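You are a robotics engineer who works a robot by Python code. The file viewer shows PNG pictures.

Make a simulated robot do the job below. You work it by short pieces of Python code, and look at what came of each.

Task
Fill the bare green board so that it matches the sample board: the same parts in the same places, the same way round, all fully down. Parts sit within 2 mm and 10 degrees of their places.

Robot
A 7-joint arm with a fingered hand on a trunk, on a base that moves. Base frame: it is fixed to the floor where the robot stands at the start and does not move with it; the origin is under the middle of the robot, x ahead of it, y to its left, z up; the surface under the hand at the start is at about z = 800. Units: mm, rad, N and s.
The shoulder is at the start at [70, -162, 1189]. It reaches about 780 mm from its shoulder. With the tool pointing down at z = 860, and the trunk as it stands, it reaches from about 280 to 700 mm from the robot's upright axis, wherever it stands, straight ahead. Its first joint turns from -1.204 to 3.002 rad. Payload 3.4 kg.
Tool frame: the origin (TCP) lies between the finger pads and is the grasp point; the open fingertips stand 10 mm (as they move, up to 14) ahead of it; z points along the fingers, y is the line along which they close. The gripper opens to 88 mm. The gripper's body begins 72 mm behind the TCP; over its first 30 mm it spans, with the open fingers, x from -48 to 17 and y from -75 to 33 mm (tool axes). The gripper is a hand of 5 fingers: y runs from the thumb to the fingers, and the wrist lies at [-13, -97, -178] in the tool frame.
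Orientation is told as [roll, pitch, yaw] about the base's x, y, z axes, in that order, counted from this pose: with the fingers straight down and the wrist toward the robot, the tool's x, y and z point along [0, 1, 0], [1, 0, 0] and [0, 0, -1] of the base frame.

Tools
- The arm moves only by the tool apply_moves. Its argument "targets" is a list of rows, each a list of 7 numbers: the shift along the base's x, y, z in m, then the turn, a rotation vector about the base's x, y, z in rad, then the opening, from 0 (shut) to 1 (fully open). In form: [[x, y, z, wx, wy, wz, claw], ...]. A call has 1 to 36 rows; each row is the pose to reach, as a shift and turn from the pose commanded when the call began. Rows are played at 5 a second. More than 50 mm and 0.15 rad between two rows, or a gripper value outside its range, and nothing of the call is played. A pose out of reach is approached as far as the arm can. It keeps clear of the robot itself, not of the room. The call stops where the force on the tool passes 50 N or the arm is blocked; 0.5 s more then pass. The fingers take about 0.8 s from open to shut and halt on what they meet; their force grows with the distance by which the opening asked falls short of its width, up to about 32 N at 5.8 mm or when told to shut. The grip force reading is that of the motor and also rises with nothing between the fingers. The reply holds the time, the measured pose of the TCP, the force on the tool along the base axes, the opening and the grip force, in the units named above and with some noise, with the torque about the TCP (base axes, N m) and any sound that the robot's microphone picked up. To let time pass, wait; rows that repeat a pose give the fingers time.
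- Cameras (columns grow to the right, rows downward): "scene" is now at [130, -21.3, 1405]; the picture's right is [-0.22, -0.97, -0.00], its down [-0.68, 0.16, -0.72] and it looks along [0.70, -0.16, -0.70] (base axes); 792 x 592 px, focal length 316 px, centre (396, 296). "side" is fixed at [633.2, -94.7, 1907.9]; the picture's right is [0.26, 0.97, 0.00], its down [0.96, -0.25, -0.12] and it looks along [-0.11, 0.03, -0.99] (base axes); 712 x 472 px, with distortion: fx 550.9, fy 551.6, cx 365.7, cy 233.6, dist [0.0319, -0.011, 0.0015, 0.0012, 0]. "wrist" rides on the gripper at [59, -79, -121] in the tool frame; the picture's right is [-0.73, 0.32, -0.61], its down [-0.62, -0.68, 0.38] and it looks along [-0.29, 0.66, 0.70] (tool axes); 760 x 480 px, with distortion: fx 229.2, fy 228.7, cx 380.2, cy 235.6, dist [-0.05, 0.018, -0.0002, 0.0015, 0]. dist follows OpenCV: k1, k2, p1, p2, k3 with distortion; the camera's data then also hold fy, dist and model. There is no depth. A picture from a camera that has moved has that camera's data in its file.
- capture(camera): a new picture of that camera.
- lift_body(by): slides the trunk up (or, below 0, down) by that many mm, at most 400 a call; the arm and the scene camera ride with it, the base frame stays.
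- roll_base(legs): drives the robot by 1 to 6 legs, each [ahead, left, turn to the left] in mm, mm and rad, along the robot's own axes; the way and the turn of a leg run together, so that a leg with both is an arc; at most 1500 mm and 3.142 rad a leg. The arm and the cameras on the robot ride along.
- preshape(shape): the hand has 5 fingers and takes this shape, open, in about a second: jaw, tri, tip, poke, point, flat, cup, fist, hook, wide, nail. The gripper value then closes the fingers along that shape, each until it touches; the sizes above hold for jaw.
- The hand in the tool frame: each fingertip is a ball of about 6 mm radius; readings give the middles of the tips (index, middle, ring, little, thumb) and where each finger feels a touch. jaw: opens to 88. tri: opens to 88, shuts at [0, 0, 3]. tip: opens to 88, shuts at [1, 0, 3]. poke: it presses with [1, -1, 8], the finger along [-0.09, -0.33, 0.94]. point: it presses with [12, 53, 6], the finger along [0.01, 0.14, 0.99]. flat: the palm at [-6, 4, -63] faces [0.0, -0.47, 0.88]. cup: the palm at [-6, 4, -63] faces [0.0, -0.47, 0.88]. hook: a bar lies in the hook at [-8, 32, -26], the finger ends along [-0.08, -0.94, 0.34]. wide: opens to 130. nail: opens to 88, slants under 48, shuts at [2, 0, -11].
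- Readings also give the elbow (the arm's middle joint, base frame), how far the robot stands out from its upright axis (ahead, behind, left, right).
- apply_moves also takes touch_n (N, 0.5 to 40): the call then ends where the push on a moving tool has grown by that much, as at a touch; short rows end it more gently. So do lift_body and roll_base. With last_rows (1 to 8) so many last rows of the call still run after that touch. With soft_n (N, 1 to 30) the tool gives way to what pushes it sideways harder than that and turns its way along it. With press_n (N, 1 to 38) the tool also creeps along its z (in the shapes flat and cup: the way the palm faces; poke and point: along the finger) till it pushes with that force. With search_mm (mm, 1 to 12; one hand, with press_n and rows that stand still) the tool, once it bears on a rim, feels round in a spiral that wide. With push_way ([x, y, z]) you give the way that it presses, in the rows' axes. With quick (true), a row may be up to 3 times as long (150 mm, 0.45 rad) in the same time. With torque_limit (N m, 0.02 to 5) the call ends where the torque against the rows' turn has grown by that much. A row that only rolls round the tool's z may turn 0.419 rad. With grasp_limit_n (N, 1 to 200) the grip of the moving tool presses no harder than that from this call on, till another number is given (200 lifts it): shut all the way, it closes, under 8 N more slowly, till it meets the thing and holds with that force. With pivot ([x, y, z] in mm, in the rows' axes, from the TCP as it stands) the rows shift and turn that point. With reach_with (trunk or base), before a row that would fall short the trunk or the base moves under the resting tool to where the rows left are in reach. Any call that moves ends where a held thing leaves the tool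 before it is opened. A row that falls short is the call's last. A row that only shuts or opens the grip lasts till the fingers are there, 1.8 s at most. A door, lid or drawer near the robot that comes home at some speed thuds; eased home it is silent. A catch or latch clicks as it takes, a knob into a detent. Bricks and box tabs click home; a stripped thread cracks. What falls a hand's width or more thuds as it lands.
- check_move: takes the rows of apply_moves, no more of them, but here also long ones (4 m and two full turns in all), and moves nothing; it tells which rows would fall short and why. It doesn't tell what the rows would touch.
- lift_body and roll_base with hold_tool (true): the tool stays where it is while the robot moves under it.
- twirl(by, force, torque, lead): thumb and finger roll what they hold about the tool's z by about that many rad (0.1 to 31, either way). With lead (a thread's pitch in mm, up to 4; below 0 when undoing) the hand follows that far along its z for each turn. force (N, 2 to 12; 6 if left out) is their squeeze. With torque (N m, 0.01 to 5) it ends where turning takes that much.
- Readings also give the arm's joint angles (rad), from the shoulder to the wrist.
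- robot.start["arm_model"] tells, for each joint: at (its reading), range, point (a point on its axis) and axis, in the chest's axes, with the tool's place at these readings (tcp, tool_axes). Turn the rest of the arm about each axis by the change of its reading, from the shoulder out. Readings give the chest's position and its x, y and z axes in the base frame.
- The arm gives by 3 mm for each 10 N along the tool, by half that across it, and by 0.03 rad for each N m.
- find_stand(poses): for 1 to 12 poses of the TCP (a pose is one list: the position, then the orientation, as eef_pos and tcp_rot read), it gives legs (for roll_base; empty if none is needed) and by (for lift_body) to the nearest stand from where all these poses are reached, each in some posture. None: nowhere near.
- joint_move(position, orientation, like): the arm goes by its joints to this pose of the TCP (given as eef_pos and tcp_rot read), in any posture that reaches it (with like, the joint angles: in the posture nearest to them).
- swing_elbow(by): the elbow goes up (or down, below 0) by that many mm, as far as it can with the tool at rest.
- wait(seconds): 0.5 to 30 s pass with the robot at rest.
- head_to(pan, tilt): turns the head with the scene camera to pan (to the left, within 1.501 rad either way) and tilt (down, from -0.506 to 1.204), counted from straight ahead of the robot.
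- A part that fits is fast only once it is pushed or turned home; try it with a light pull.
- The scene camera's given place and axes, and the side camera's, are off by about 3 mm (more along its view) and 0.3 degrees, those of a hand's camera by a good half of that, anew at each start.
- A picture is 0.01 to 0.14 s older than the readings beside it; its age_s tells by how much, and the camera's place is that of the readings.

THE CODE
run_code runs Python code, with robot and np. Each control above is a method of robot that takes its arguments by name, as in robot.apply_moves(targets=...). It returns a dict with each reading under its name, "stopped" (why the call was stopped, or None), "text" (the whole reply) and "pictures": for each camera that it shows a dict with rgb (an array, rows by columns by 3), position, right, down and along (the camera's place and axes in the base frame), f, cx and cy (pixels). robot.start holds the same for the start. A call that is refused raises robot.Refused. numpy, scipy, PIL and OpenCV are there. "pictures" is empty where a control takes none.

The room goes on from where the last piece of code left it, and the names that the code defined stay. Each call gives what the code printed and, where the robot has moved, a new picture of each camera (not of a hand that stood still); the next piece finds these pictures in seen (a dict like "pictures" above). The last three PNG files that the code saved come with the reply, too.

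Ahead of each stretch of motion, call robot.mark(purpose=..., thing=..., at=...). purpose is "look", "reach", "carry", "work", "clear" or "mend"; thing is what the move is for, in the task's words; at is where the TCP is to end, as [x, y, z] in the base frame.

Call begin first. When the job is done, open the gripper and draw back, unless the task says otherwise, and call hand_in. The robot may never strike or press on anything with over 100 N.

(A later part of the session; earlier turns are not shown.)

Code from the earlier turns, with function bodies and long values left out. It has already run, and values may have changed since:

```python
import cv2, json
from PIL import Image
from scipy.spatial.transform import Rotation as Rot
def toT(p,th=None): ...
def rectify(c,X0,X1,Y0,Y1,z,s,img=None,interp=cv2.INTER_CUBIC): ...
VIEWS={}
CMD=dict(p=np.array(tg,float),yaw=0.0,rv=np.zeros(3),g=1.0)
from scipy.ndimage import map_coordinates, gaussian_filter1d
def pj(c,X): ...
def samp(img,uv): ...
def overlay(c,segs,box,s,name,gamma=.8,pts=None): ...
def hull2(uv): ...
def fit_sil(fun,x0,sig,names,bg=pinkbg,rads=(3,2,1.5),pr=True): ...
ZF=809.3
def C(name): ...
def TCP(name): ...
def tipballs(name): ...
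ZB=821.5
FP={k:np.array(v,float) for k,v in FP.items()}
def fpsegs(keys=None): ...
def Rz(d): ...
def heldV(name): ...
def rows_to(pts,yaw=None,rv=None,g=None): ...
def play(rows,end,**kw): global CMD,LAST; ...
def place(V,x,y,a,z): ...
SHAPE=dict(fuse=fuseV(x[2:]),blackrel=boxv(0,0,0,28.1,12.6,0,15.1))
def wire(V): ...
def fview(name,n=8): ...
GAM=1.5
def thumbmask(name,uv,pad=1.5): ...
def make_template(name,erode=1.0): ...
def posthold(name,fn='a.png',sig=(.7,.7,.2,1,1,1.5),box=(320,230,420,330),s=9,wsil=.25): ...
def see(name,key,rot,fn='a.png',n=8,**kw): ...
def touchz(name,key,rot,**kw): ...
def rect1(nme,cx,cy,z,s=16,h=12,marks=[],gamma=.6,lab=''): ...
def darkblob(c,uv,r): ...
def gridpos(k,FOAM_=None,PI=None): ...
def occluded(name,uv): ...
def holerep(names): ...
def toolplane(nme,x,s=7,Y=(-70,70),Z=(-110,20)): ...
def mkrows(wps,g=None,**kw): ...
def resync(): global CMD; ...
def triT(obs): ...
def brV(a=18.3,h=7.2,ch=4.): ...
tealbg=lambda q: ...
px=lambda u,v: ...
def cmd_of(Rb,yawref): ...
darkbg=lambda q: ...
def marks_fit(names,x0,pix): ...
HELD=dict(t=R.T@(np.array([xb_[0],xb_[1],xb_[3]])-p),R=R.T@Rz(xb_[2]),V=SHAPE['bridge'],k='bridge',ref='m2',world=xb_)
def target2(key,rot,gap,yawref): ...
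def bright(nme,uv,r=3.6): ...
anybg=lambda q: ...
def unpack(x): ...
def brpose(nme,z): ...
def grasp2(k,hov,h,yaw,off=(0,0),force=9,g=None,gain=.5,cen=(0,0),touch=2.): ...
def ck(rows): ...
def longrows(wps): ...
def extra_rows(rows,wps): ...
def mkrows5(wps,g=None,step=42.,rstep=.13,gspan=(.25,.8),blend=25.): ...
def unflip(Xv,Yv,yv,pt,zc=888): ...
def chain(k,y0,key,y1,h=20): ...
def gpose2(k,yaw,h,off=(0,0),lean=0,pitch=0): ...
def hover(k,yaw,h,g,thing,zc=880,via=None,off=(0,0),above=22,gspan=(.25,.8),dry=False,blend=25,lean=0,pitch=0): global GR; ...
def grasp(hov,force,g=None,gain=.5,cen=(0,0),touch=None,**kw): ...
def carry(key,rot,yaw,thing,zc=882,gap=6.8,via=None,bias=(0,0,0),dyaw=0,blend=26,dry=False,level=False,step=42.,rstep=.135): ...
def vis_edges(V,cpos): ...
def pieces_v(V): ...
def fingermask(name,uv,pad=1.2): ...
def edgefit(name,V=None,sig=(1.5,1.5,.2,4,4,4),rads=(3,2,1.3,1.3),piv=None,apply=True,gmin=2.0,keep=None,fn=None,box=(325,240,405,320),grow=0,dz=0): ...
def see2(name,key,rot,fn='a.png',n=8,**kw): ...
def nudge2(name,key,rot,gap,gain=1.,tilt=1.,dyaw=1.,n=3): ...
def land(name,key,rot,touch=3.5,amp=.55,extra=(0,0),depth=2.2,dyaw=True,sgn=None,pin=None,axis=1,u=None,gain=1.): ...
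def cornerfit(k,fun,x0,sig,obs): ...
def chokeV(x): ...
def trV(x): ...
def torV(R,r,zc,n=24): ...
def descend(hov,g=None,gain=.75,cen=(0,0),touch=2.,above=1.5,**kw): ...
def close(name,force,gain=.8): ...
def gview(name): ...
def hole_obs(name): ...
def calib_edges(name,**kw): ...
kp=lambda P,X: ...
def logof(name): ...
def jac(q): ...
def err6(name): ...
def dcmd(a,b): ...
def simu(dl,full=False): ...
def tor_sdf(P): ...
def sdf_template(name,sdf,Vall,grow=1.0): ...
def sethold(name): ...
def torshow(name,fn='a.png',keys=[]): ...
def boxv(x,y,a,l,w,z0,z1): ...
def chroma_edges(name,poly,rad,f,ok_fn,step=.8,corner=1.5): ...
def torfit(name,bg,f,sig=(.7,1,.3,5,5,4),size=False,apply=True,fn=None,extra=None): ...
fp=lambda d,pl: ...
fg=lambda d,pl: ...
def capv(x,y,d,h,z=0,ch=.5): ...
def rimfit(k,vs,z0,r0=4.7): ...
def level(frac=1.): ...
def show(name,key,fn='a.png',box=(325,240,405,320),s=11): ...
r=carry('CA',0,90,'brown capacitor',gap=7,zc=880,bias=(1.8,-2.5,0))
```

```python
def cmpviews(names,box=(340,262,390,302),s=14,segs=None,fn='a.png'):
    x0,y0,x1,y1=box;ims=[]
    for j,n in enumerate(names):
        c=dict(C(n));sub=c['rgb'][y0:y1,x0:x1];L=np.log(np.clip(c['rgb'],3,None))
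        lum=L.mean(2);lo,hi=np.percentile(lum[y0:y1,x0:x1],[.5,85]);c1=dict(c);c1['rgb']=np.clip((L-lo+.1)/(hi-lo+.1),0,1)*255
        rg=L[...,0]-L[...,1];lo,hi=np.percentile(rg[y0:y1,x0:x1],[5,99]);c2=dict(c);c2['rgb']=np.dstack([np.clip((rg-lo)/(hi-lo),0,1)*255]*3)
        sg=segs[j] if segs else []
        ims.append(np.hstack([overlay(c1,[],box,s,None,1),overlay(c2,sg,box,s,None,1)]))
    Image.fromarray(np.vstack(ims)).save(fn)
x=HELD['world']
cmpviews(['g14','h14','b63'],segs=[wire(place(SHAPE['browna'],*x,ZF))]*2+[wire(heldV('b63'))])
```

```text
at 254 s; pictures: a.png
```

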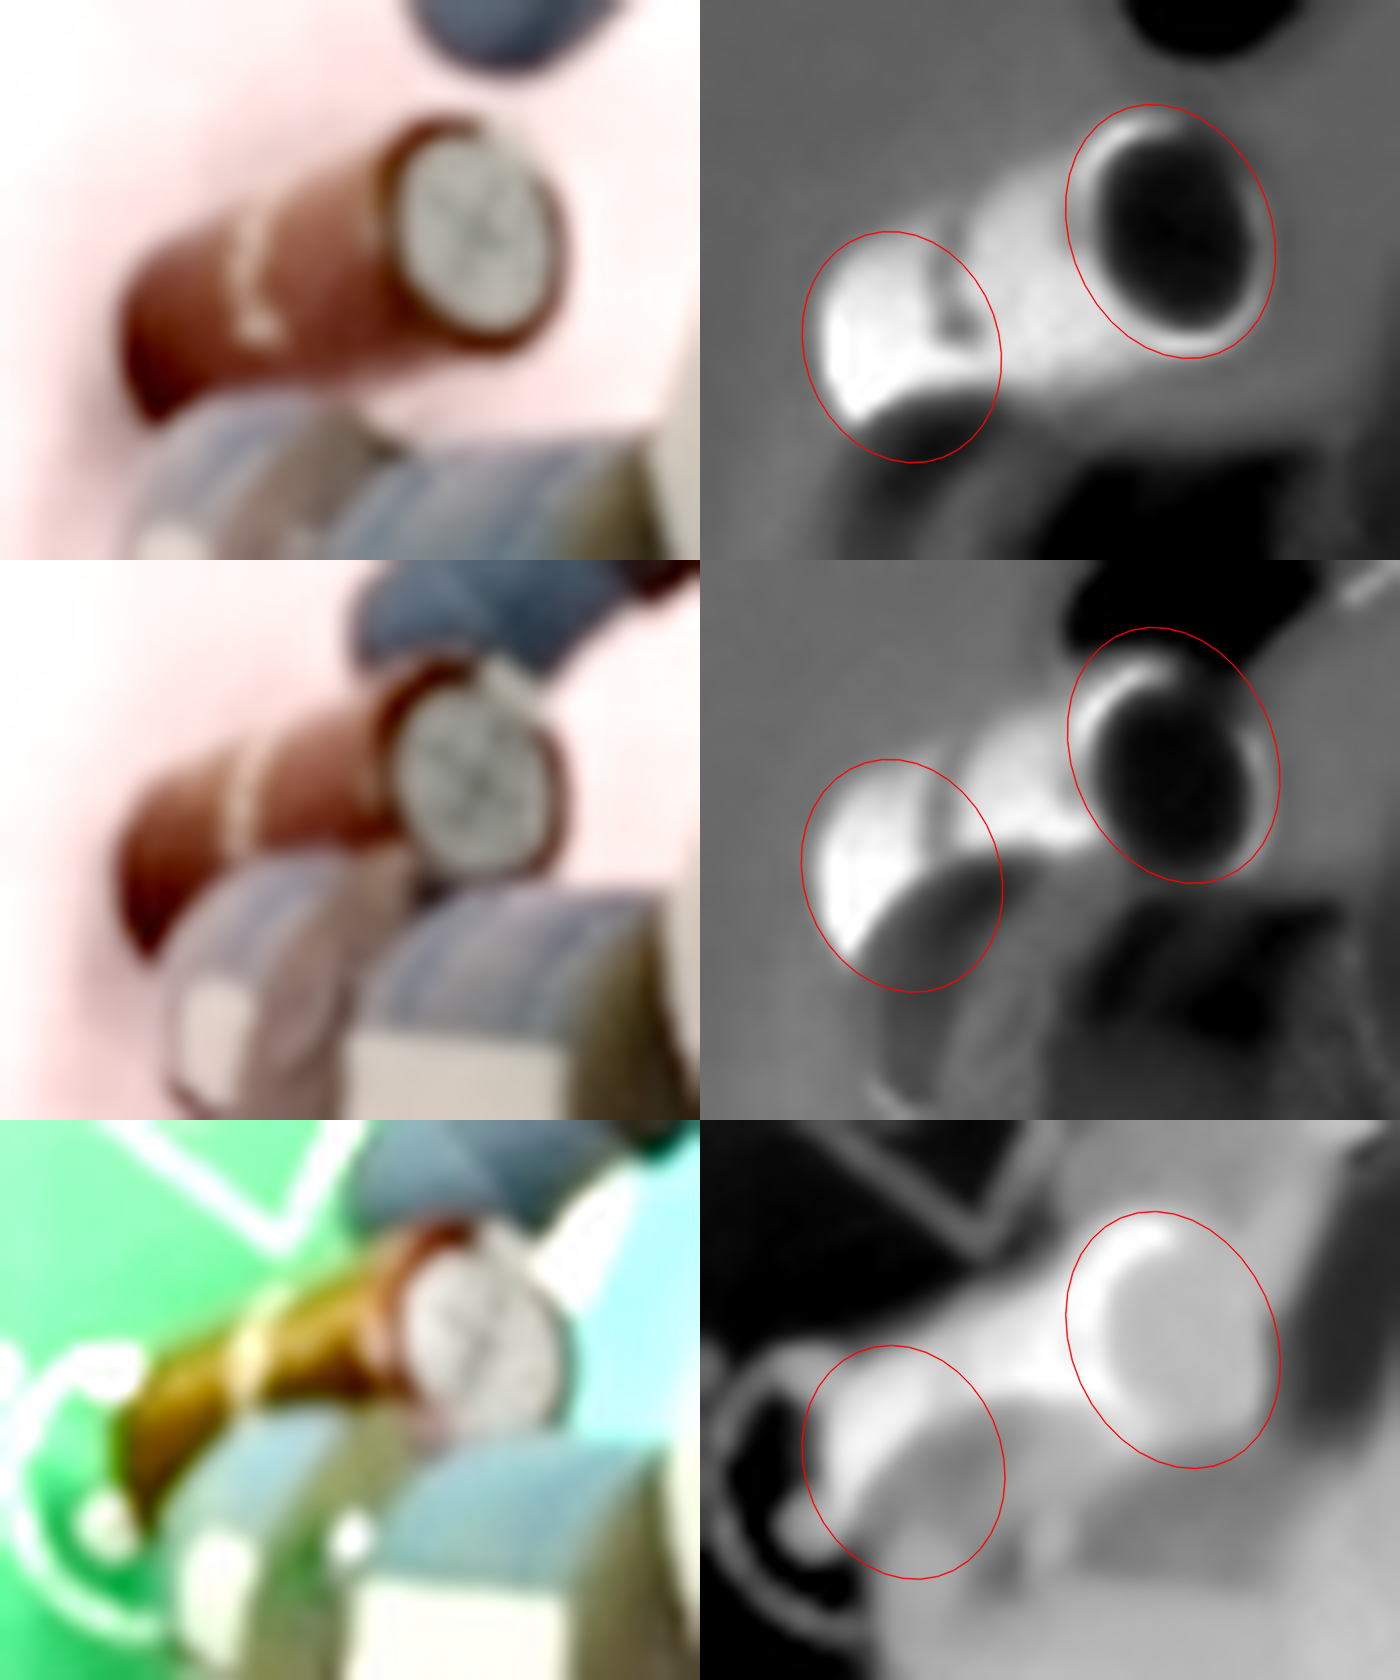

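```python
make_template('b63')
r=land('b63','CA',0,touch=2.5,amp=.55,axis=1,dyaw=False,sgn=-1)
see('b64','CA',0,fn=None,wsil=0,sig=(.5,.7,.3,2,2,2));show('b64','CA')
```

```text
pins off [0.3  0.26 7.3 ] dyaw 0 shift [-0.3  -0.26] sweep dir [ 0.01 -1.  ]
t 256.5 stop stopped in row 9: the force on the tool changed by as much as was asked; the commanded pose now lies on the row's line, as far along as the tool got eef [622.97 248.59 849.8 ] F [ 0.31 -0.04  0.6 ] M [-0.01, 0.02, -0.01] open 9.9 gf 4.1 tips [0.8, 10.5, 2.9] [-0.8, -11.9, 2.1] q [-0.033, 0.799, -0.435, 1.751, -1.953, 0.892, 2.285] cz 1328.3
   > touch: [[0.7, 5.9, 3.5], -, -, -, [-1.0, -7.0, 1.8]]
   > joints allow a turn about the tool's z of: [0.873, -4.538]
   > stopped in row 9: the force on the tool changed by as much as was asked; the commanded pose now lies on the row's line, as far along as the tool got
b64 tcp [623.76 247.93 850.52] [ 0.43  0.25 90.66] cmd [624.78 247.36 849.62] 90.85342815403789
b64 d [-0.62 -0.3   0.59 -0.05 -0.02 -0.07] n 142 med 0.114 tcp [623.21 248.43 849.89]
b64 track [-1.12  0.62 -0.25  1.87  2.6   1.36] sd [0.14 0.2  0.27 0.78 0.47 1.06] res 0.058 base shift [-0.28  0.02 -0.26]
b64 base off [ 0.53 -1.94  3.24] turn needed (deg) [ 2.44 -2.16  5.77]
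arm err [-1.57  1.07  0.03 -0.22]
at 256 s; pictures: scene, wrist, side, a.png
```

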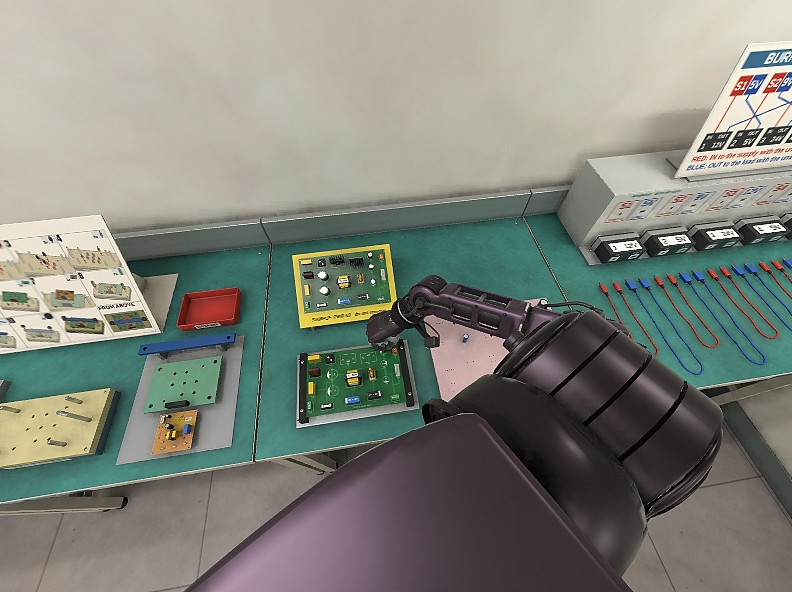

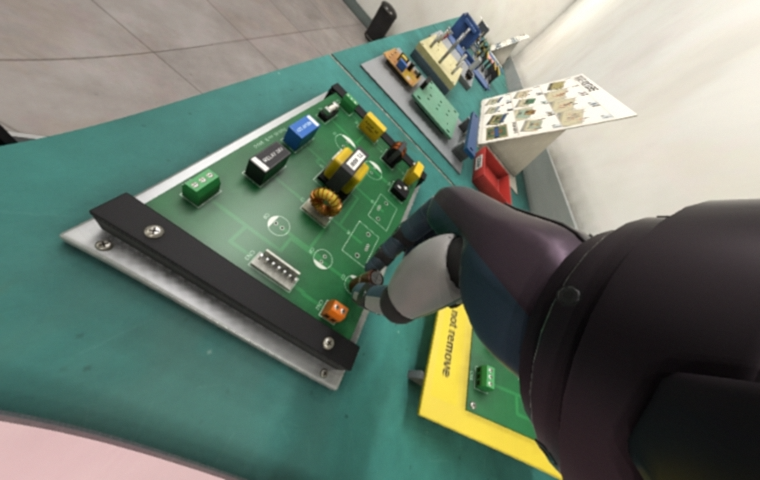

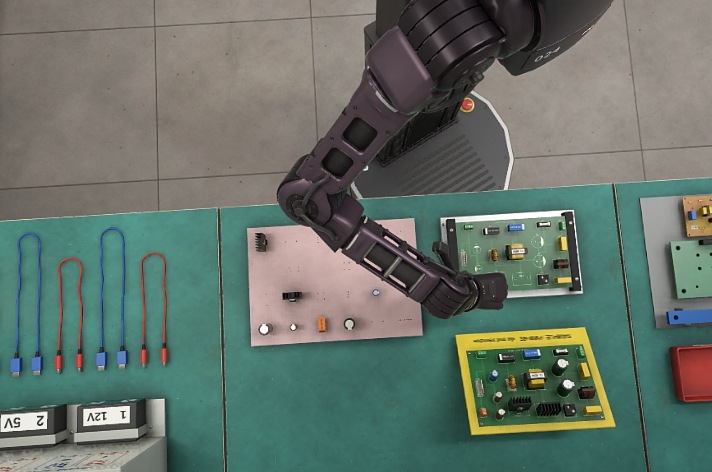

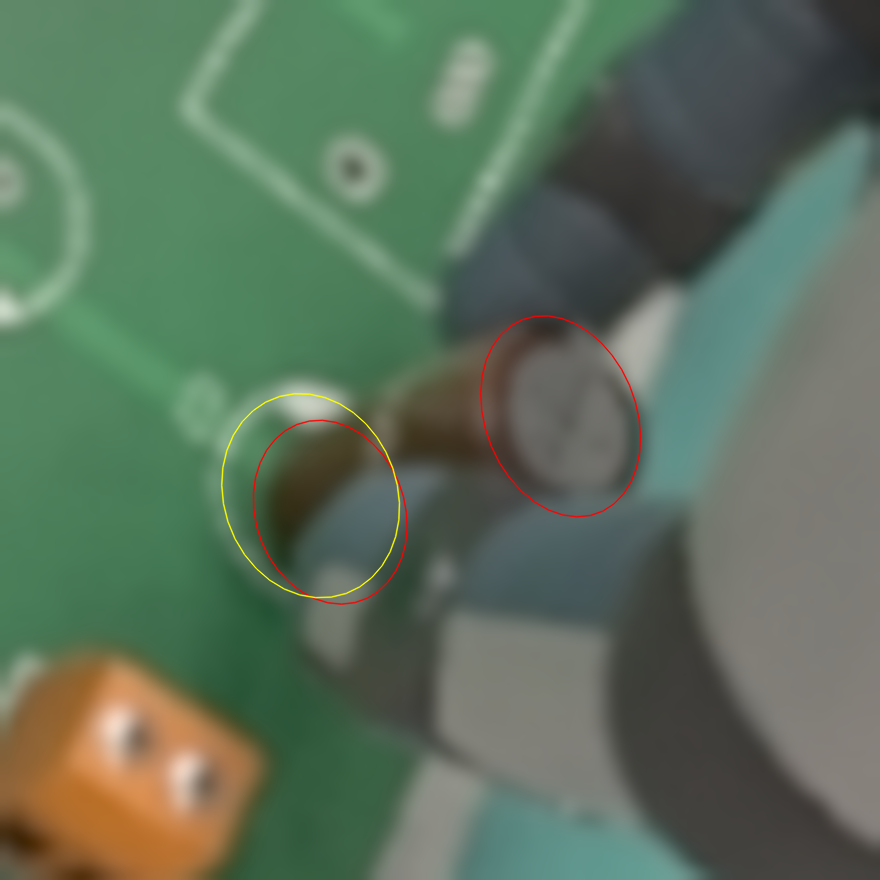

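```python
touchz('b64','CA',0,wsil=0);print(HELD['t'],HELD['dz'])
cmpviews(['b63','b64'],segs=[wire(VIEWS['b63']['held']),wire(heldV('b64'))])
```

```text
b64 track [-0.85  0.2  -0.97  1.29  2.07  2.09] sd [0.08 0.13 0.1  0.77 0.47 1.13] res 0.06 base shift [-0.18 -0.22 -0.97]
b64 track [-0.85  0.2  -0.97  1.29  2.07  2.08] sd [0.08 0.13 0.1  0.77 0.47 1.13] res 0.06 base shift [-0.18 -0.22 -0.97]
b64 base off [ 0.44 -2.18  3.95] turn needed (deg) [ 1.83 -1.66  6.5 ]
[-0.67 -0.25 21.7 ] -0.9062640321803062
at 256 s; pictures: a.png
```

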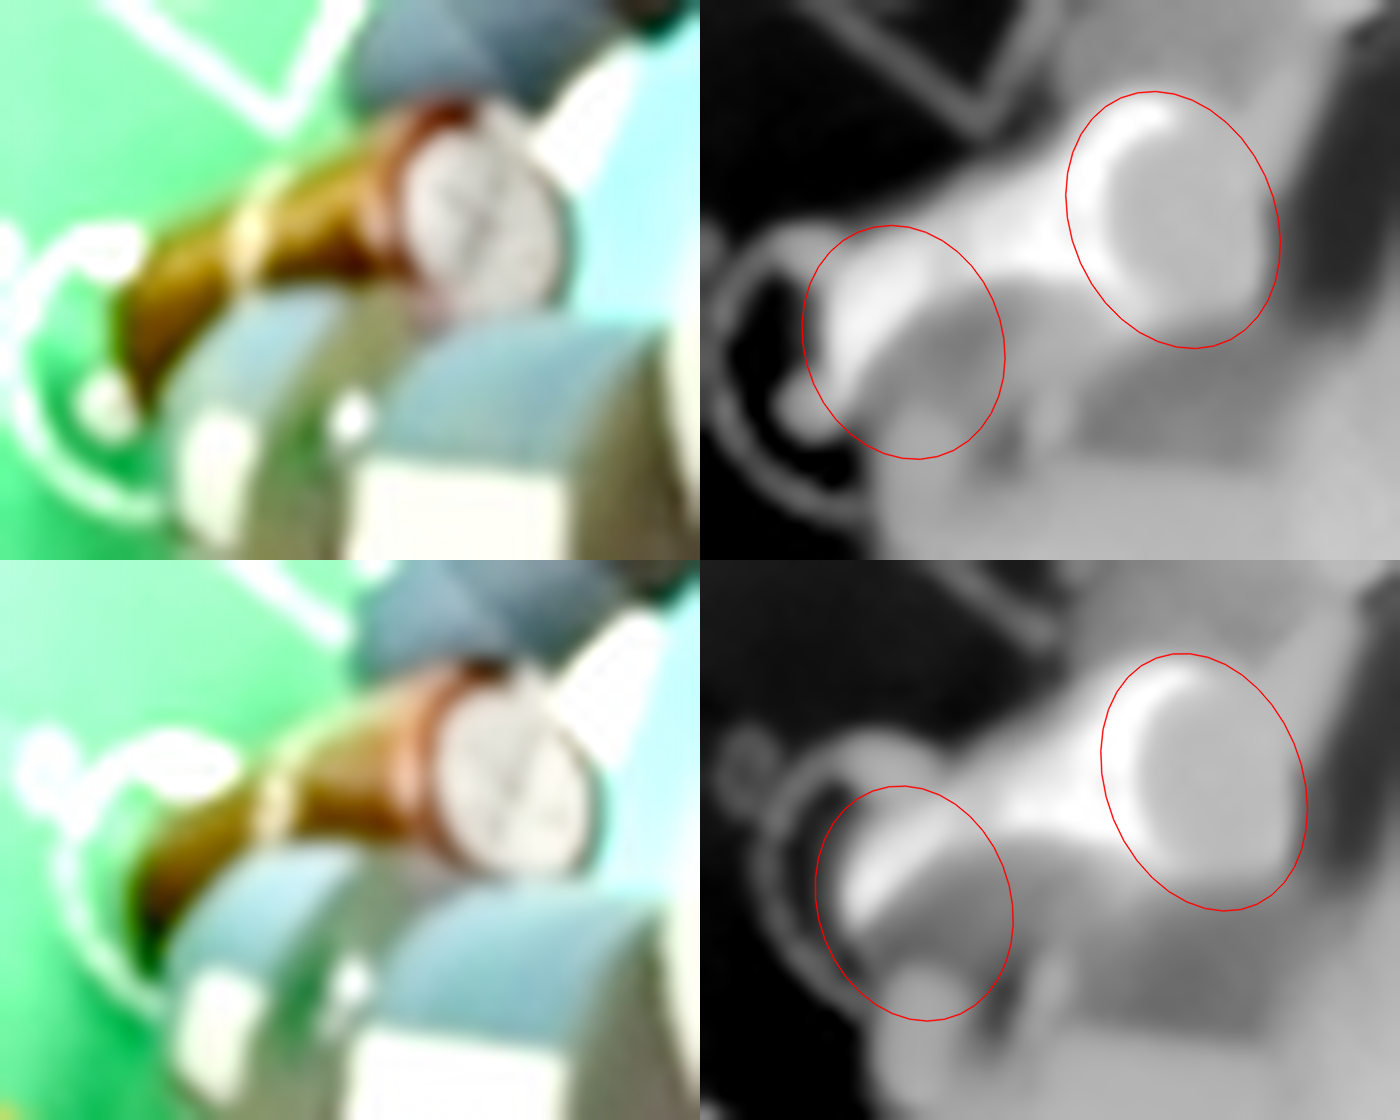

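```python
a=toT(CMD['p']);print(a)
play(*rows_to([a+[0,.3,1.6],a+[-.4,2.0,1.7],a+[-.4,2.3,1.3]]))
see('b65','CA',0,fn=None,wsil=0,sig=(.7,1,.15,2,2,2));print(HELD['t'])
cmpviews(['b63','b65'],segs=[wire(VIEWS['b63']['held']),wire(heldV('b65'))+[(q,(255,255,0)) for q in fpsegs(['CA'])]])
```

```text
[624.78 247.36 849.86]
t 257.3 stop None eef [621.61 251.78 852.1 ] F [0.24 0.35 0.  ] M [0.02, 0.04, 0.02] open 9.6 gf 3.3 tips [1.0, 10.4, 4.2] [-0.8, -11.9, 2.1] q [-0.03, 0.796, -0.436, 1.758, -1.962, 0.897, 2.299] cz 1328.4
   > touch: [[-0.2, 6.5, 3.1], -, -, -, [-0.7, -7.2, 2.5]]
   > joints allow a turn about the tool's z of: [0.873, -4.538]
b65 tcp [622.8  250.85 851.04] [ 0.3   0.26 90.6 ] cmd [624.38 249.66 851.16] 90.85342815403789
b65 d [ 0.29  0.32 -0.54 -0.19 -0.   -0.19] n 142 med 0.1 tcp [622.7  250.76 851.54]
b65 track [-0.54  0.16 -0.92  2.88  2.76 -0.06] sd [0.09 0.12 0.15 0.55 0.43 0.98] res 0.06 base shift [ 0.33 -0.75 -0.95]
b65 base off [-0.58 -0.35  5.59] turn needed (deg) [ 3.32 -2.27  4.39]
arm err [-1.68  1.1   0.38 -0.27]
[-0.16 -0.79 21.72]
at 257 s; pictures: scene, wrist, side, a.png
```

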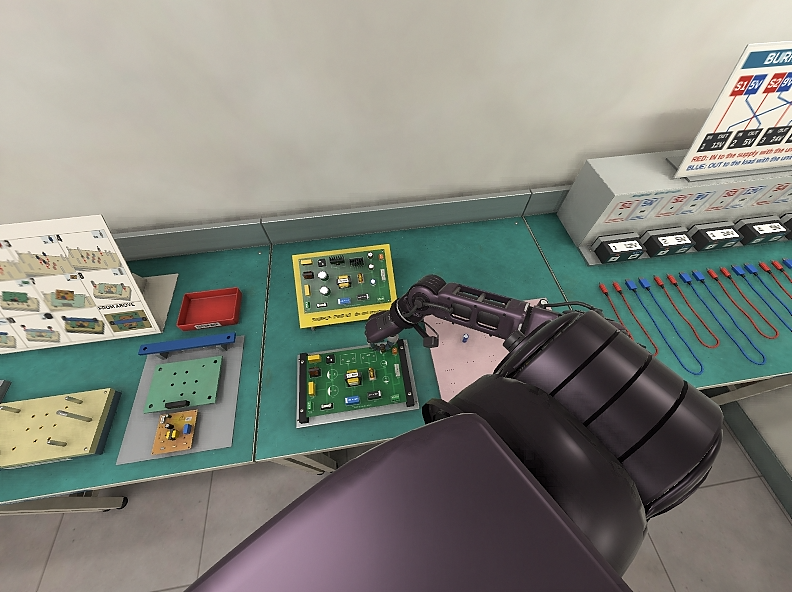

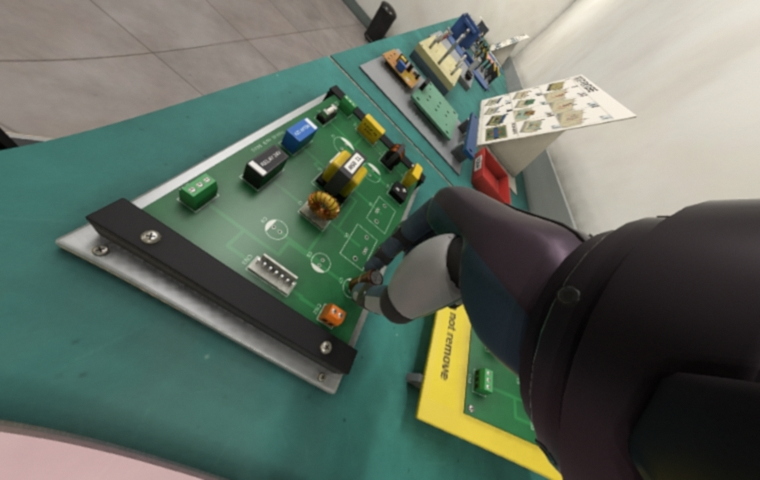

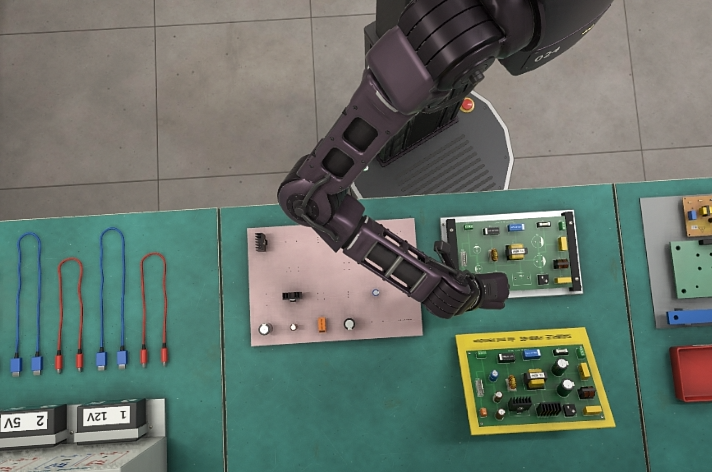

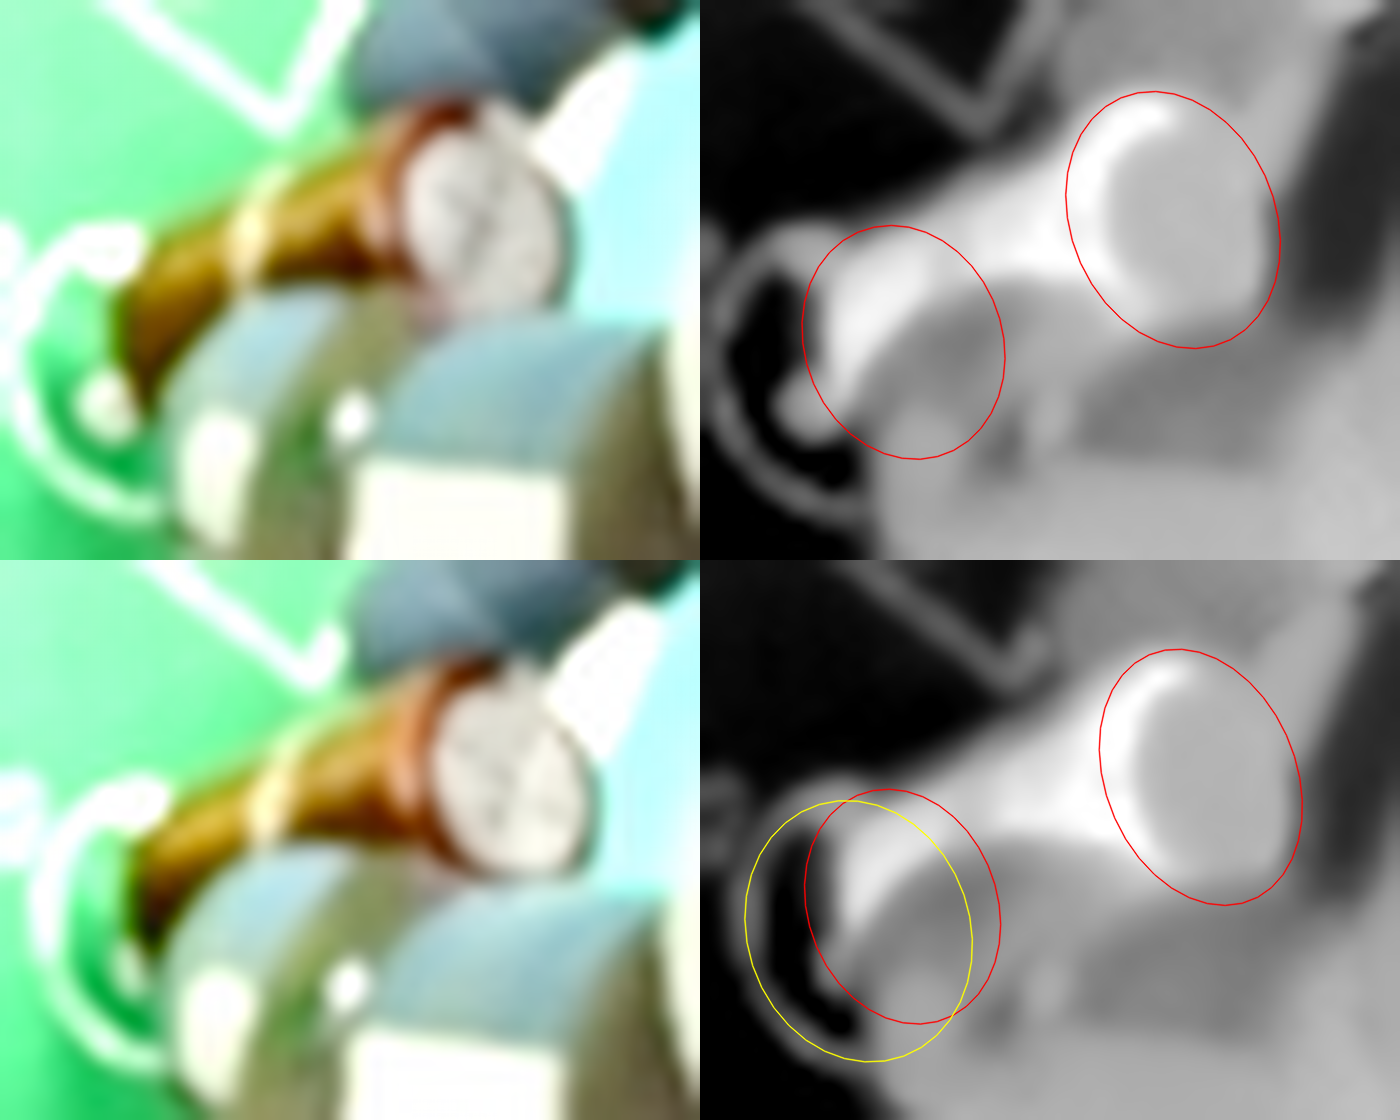

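```python
def edge_pts(name,poly,rad,f,step=.6,sm=1.3):
    c=C(name);d=np.roll(poly,-1,0)-poly;l=np.linalg.norm(d,axis=1);cum=np.r_[0,np.cumsum(l)]
    ss=np.arange(.3,cum[-1],step);i=np.searchsorted(cum,ss)-1;u=ss-cum[i];t=d[i]/l[i,None];uv=poly[i]+t*u[:,None];n=np.c_[t[:,1],-t[:,0]]
    s=np.arange(-rad-2,rad+2.01,.25);pr=samp(c['rgb'],uv[:,None]+s[None,:,None]*n[:,None]);pl=(np.clip(pr,1,255)/255)**GAM
    g=f(gaussian_filter1d(pl,sm,axis=1,order=1,mode='nearest'),pl);g2=g.copy();g2[:,:8]=-9;g2[:,-8:]=-9;j=g2.argmax(1);a=np.arange(len(j))
    den=g[a,j-1]-2*g[a,j]+g[a,j+1];off=s[j]+.25*np.clip(.5*(g[a,j-1]-g[a,j+1])/np.minimum(den,-1e-9),-1,1);P=uv+off[:,None]*n
    return P,n,(j>8)&(j<len(s)-9),g[a,j],pr[a,np.clip(j+7,0,len(s)-1)],pr[a,np.clip(j-7,0,len(s)-1)],off
fG=lambda d,pl:d[...,1]
ims=[]
for n,V in[('f14',place(SHAPE['browna'],*HELD['world'],ZF)),('g14',place(SHAPE['browna'],*HELD['world'],ZF)),('b63',VIEWS['b63']['held']),('b64',VIEWS['b64']['held']),('b65',VIEWS['b65']['held'])]:
    c=dict(C(n));poly=hull2(pj(c,V));P,nn,ok,g,out,ins,off=edge_pts(n,poly,3,fG)
    ok&=~thumbmask(n,P,2)&(nn[:,0]<.2)
    G=c['rgb'][...,1];c['rgb']=np.dstack([np.clip(G*(1.2 if n[0]!='b' else 1.8),0,255)]*3);u=poly.mean(0)
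    ims.append(overlay(c,wire(V),(int(u[0])-25,int(u[1])-20,int(u[0])+25,int(u[1])+20),14,None,1,pts=P[ok]))
ims.append(ims[0]*0)
Image.fromarray(np.vstack([np.hstack(ims[i:i+2]) for i in(0,2,4)])).save('a.png')
```

```text
at 257 s; pictures: a.png
```

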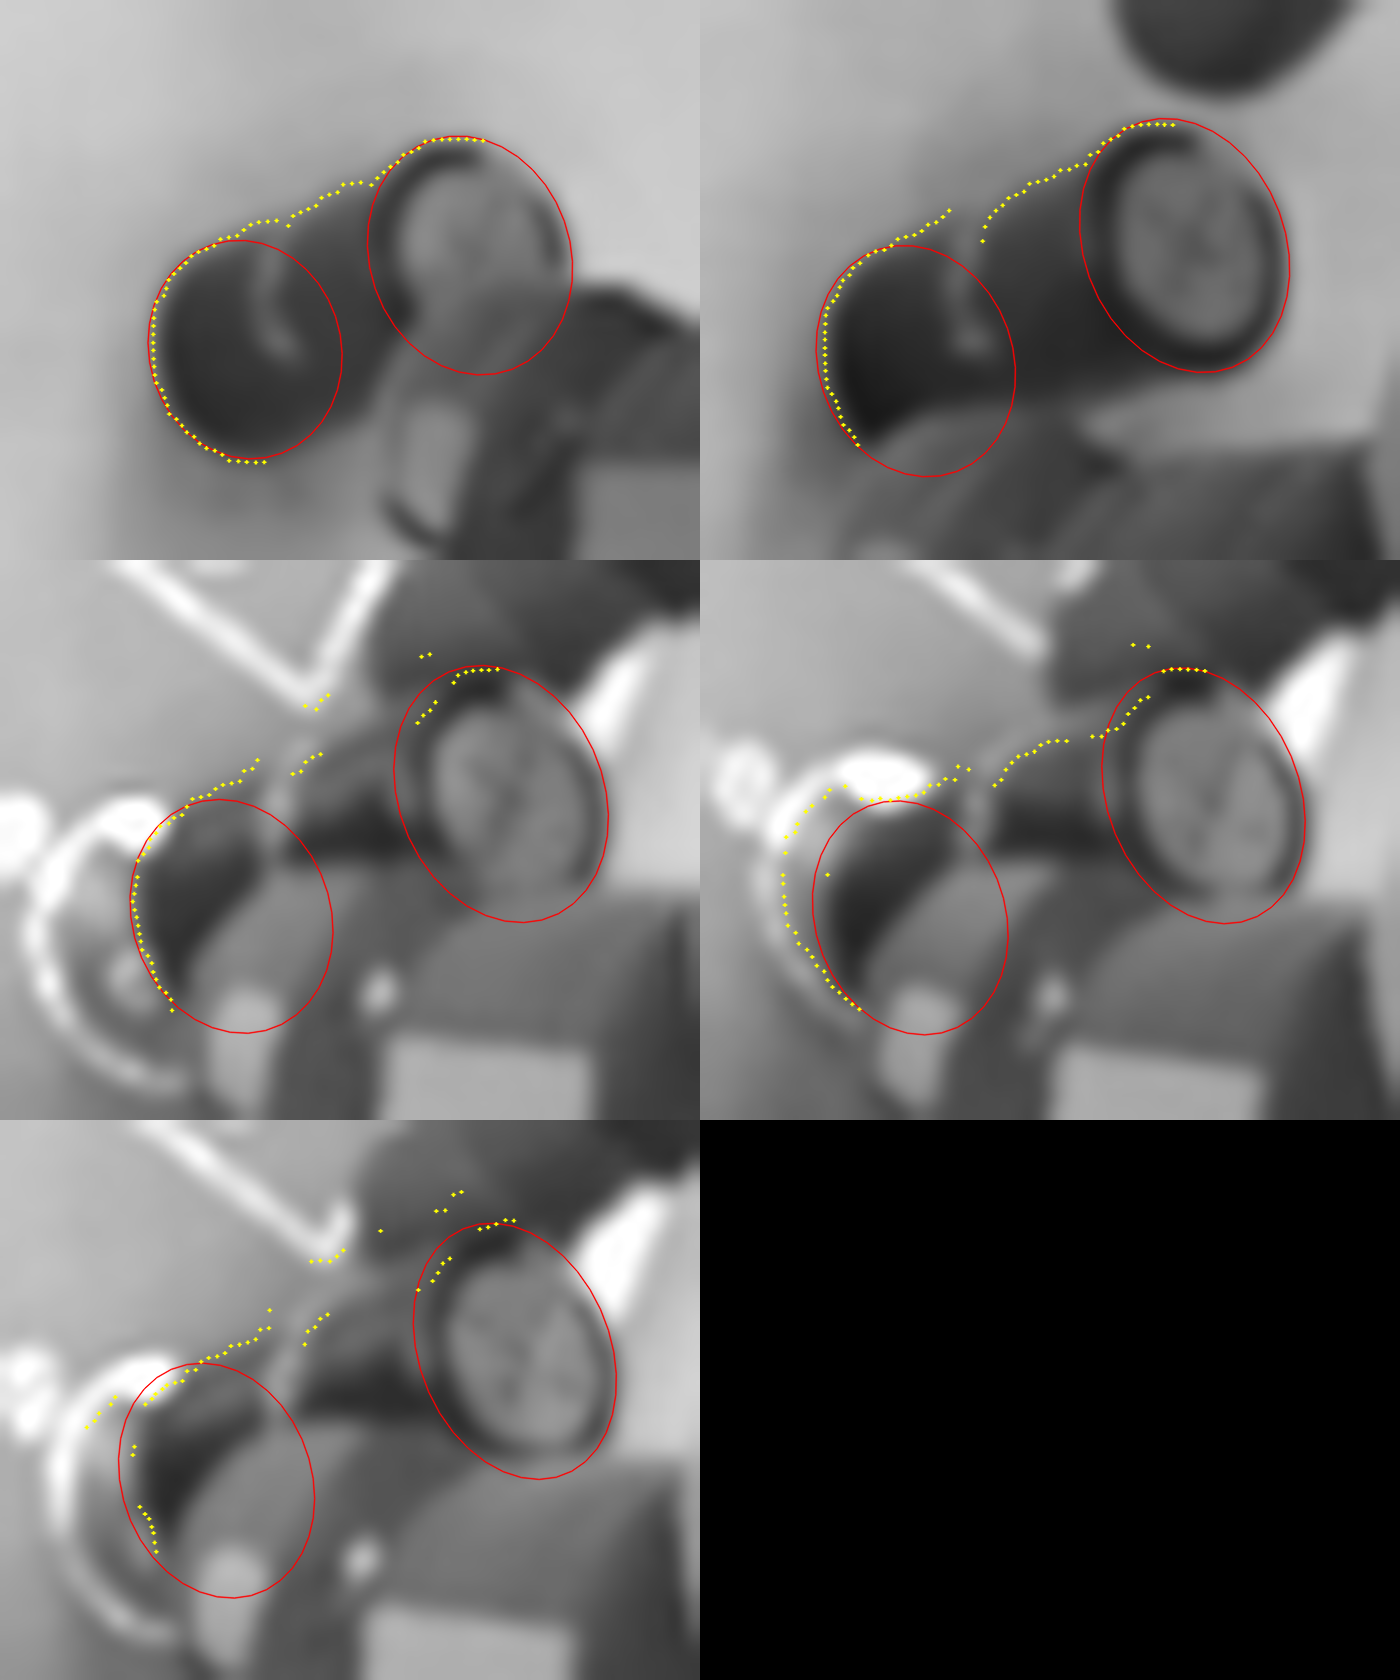

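```python
def shiftbase(dx,dy):
    "move the part's foot in the hand by (dx,dy), the top staying"
    L=HELD['t'][2]+1;w=np.array([-dy,dx,0])/L;D=Rot.from_rotvec(w).as_matrix();piv=HELD['t']+HELD['R']@[0,0,L]
    HELD['t']=D@(HELD['t']-piv)+piv;HELD['R']=D@HELD['R'];print(HELD['t'])
shiftbase(-.45,.31);HELD['dz']=0;make_template('b65')
r=land('b65','CA',0,touch=2.,amp=.55,axis=1,dyaw=False,sgn=-1,extra=(-.1,-.3))
see('b66','CA',0,fn=None,wsil=0,sig=(.5,.7,.3,2,2,2))
cmpviews(['b65','b66'],segs=[[],wire(heldV('b66'))+[(q,(255,255,0)) for q in fpsegs(['CA'])]])
```

```text
[-0.61 -0.48 21.75]
pins off [-0.2  -0.16  5.56] dyaw 0 shift [ 0.1  -0.14] sweep dir [ 0.01 -1.  ]
t 259.2 stop stopped in row 7: the force on the tool changed by as much as was asked; the commanded pose now lies on the row's line, as far along as the tool got eef [622.61 249.84 849.1 ] F [-0.16  0.78  1.3 ] M [0.0, -0.03, -0.03] open 9.6 gf 2.7 tips [1.0, 10.4, 4.2] [-0.8, -11.9, 2.1] q [-0.03, 0.792, -0.438, 1.745, -1.958, 0.892, 2.286] cz 1328.4
   > touch: [[-0.4, 6.1, 2.6], -, -, -, [-0.7, -6.9, 2.1]]
   > joints allow a turn about the tool's z of: [0.873, -4.538]
   > stopped in row 7: the force on the tool changed by as much as was asked; the commanded pose now lies on the row's line, as far along as the tool got
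b66 tcp [622.44 251.22 849.45] [ 0.35  0.22 90.7 ] cmd [624.48 249.42 848.71] 90.85342815403789
b66 d [ 0.19  1.11  0.01 -0.02 -0.   -0.12] n 143 med 0.094 tcp [623.19 250.58 849.12]
b66 track [-0.18  0.21 -0.11 -0.05 -0.23  0.52] sd [0.12 0.18 0.27 0.44 0.31 0.76] res 0.035 base shift [-0.24  0.22 -0.11]
b66 base off [ 0.62 -0.03  3.25] turn needed (deg) [ 2.51 -0.9   4.89]
arm err [-1.29  1.17  0.01 -0.23]
at 259 s; pictures: scene, wrist, side, a.png
```

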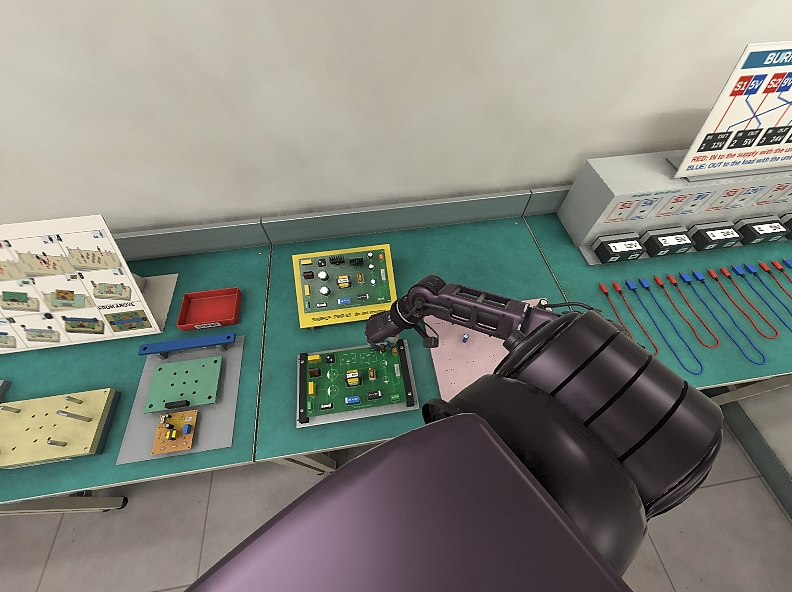

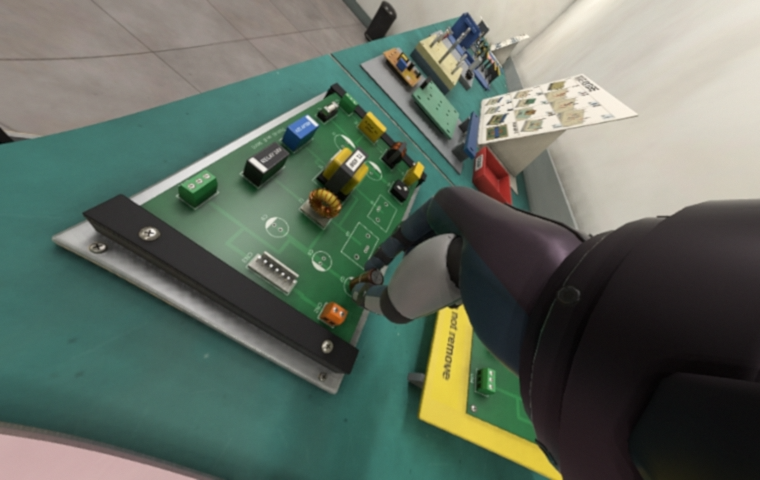

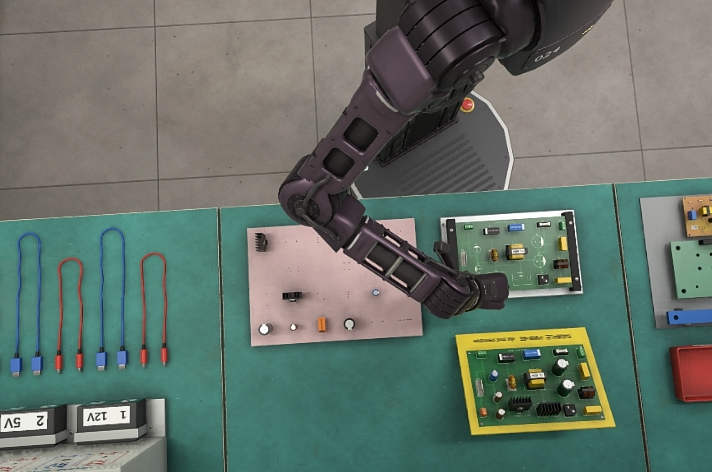

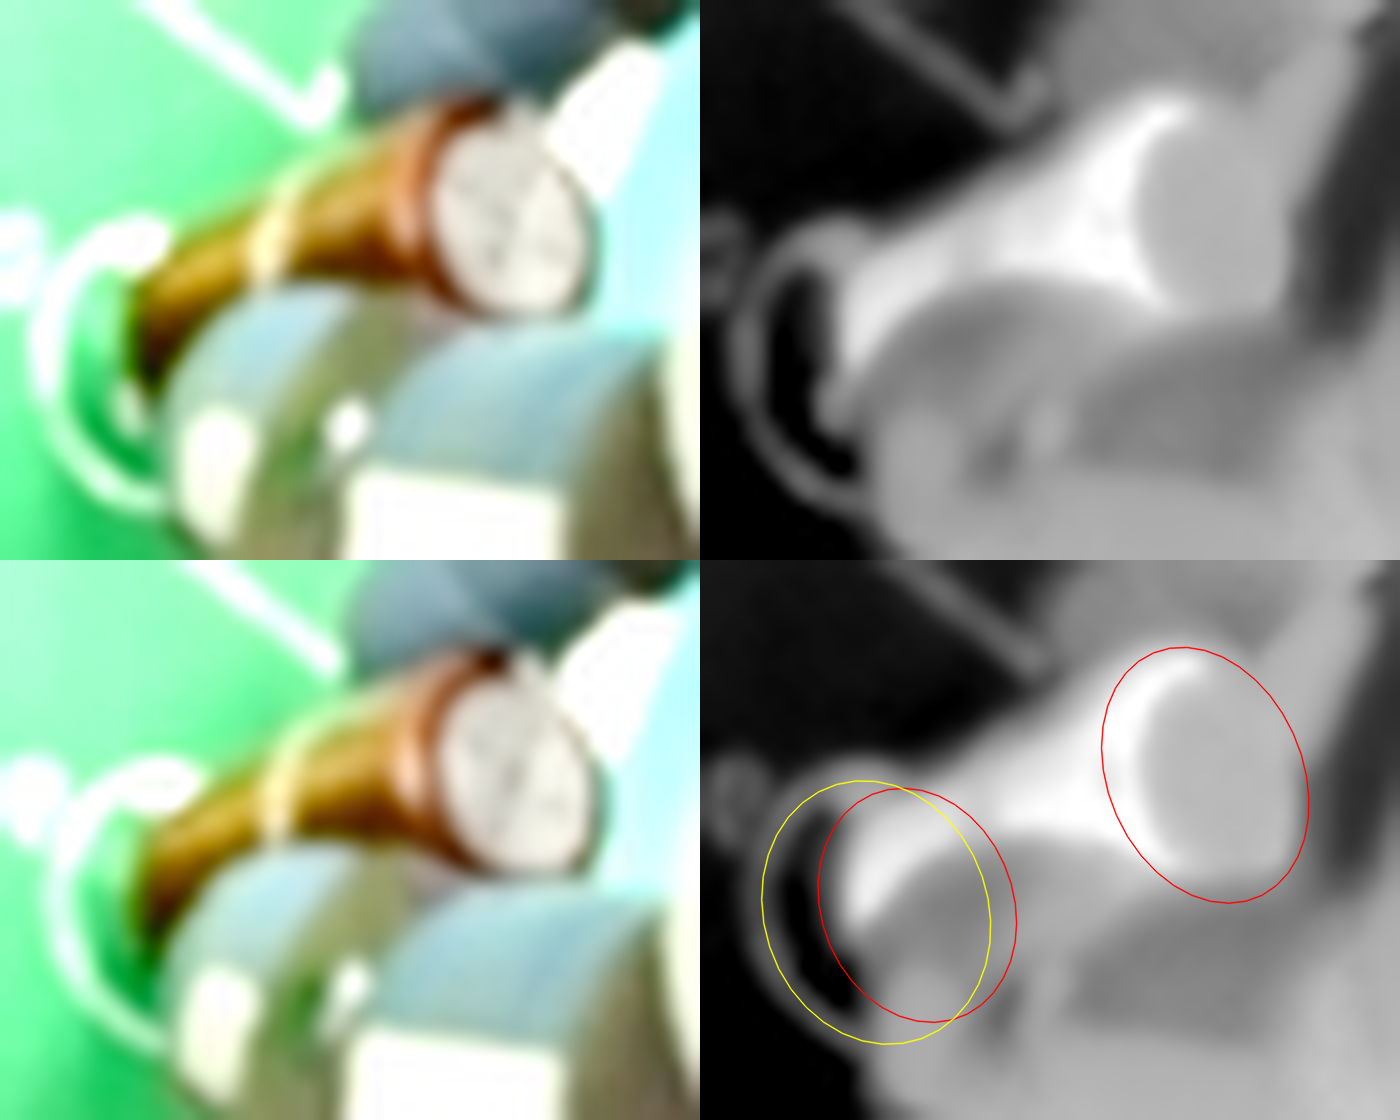

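```python
ims=[]
for key in['CA','CB','CC']:
    cx,cy=FP[key][:2];m=[(0,2.5),(0,-2.5)] if key!='CC' else[(2.5,0),(-2.5,0)]
    ims.append(np.hstack([rect1(n,cx,cy,ZB,s=18,h=9,marks=m,lab=key) for n in['b60','b61','b62','b58']]))
row=[]
for n,V in[('g14',place(SHAPE['browna'],*HELD['world'],ZF)),('b63',VIEWS['b63']['held']),('b65',VIEWS['b65']['held']),('b66',heldV('b66'))]:
    t=V[36:].mean(0);im=rectify(C(n),t[0]-9,t[0]+9,t[1]-9,t[1]+9,t[2]+.4,18,interp=cv2.INTER_LANCZOS4).astype(float);lo,hi=np.percentile(im,[2,85]);im=np.ascontiguousarray((np.clip((im-lo)/(hi-lo),0,1)*255).astype(np.uint8))
    cv2.drawMarker(im,(162,162),(255,0,0),cv2.MARKER_CROSS,300,1);row.append(im)
ims.append(np.hstack(row));Image.fromarray(np.vstack(ims)).save('a.png')
```

```text
at 259 s; pictures: a.png
```

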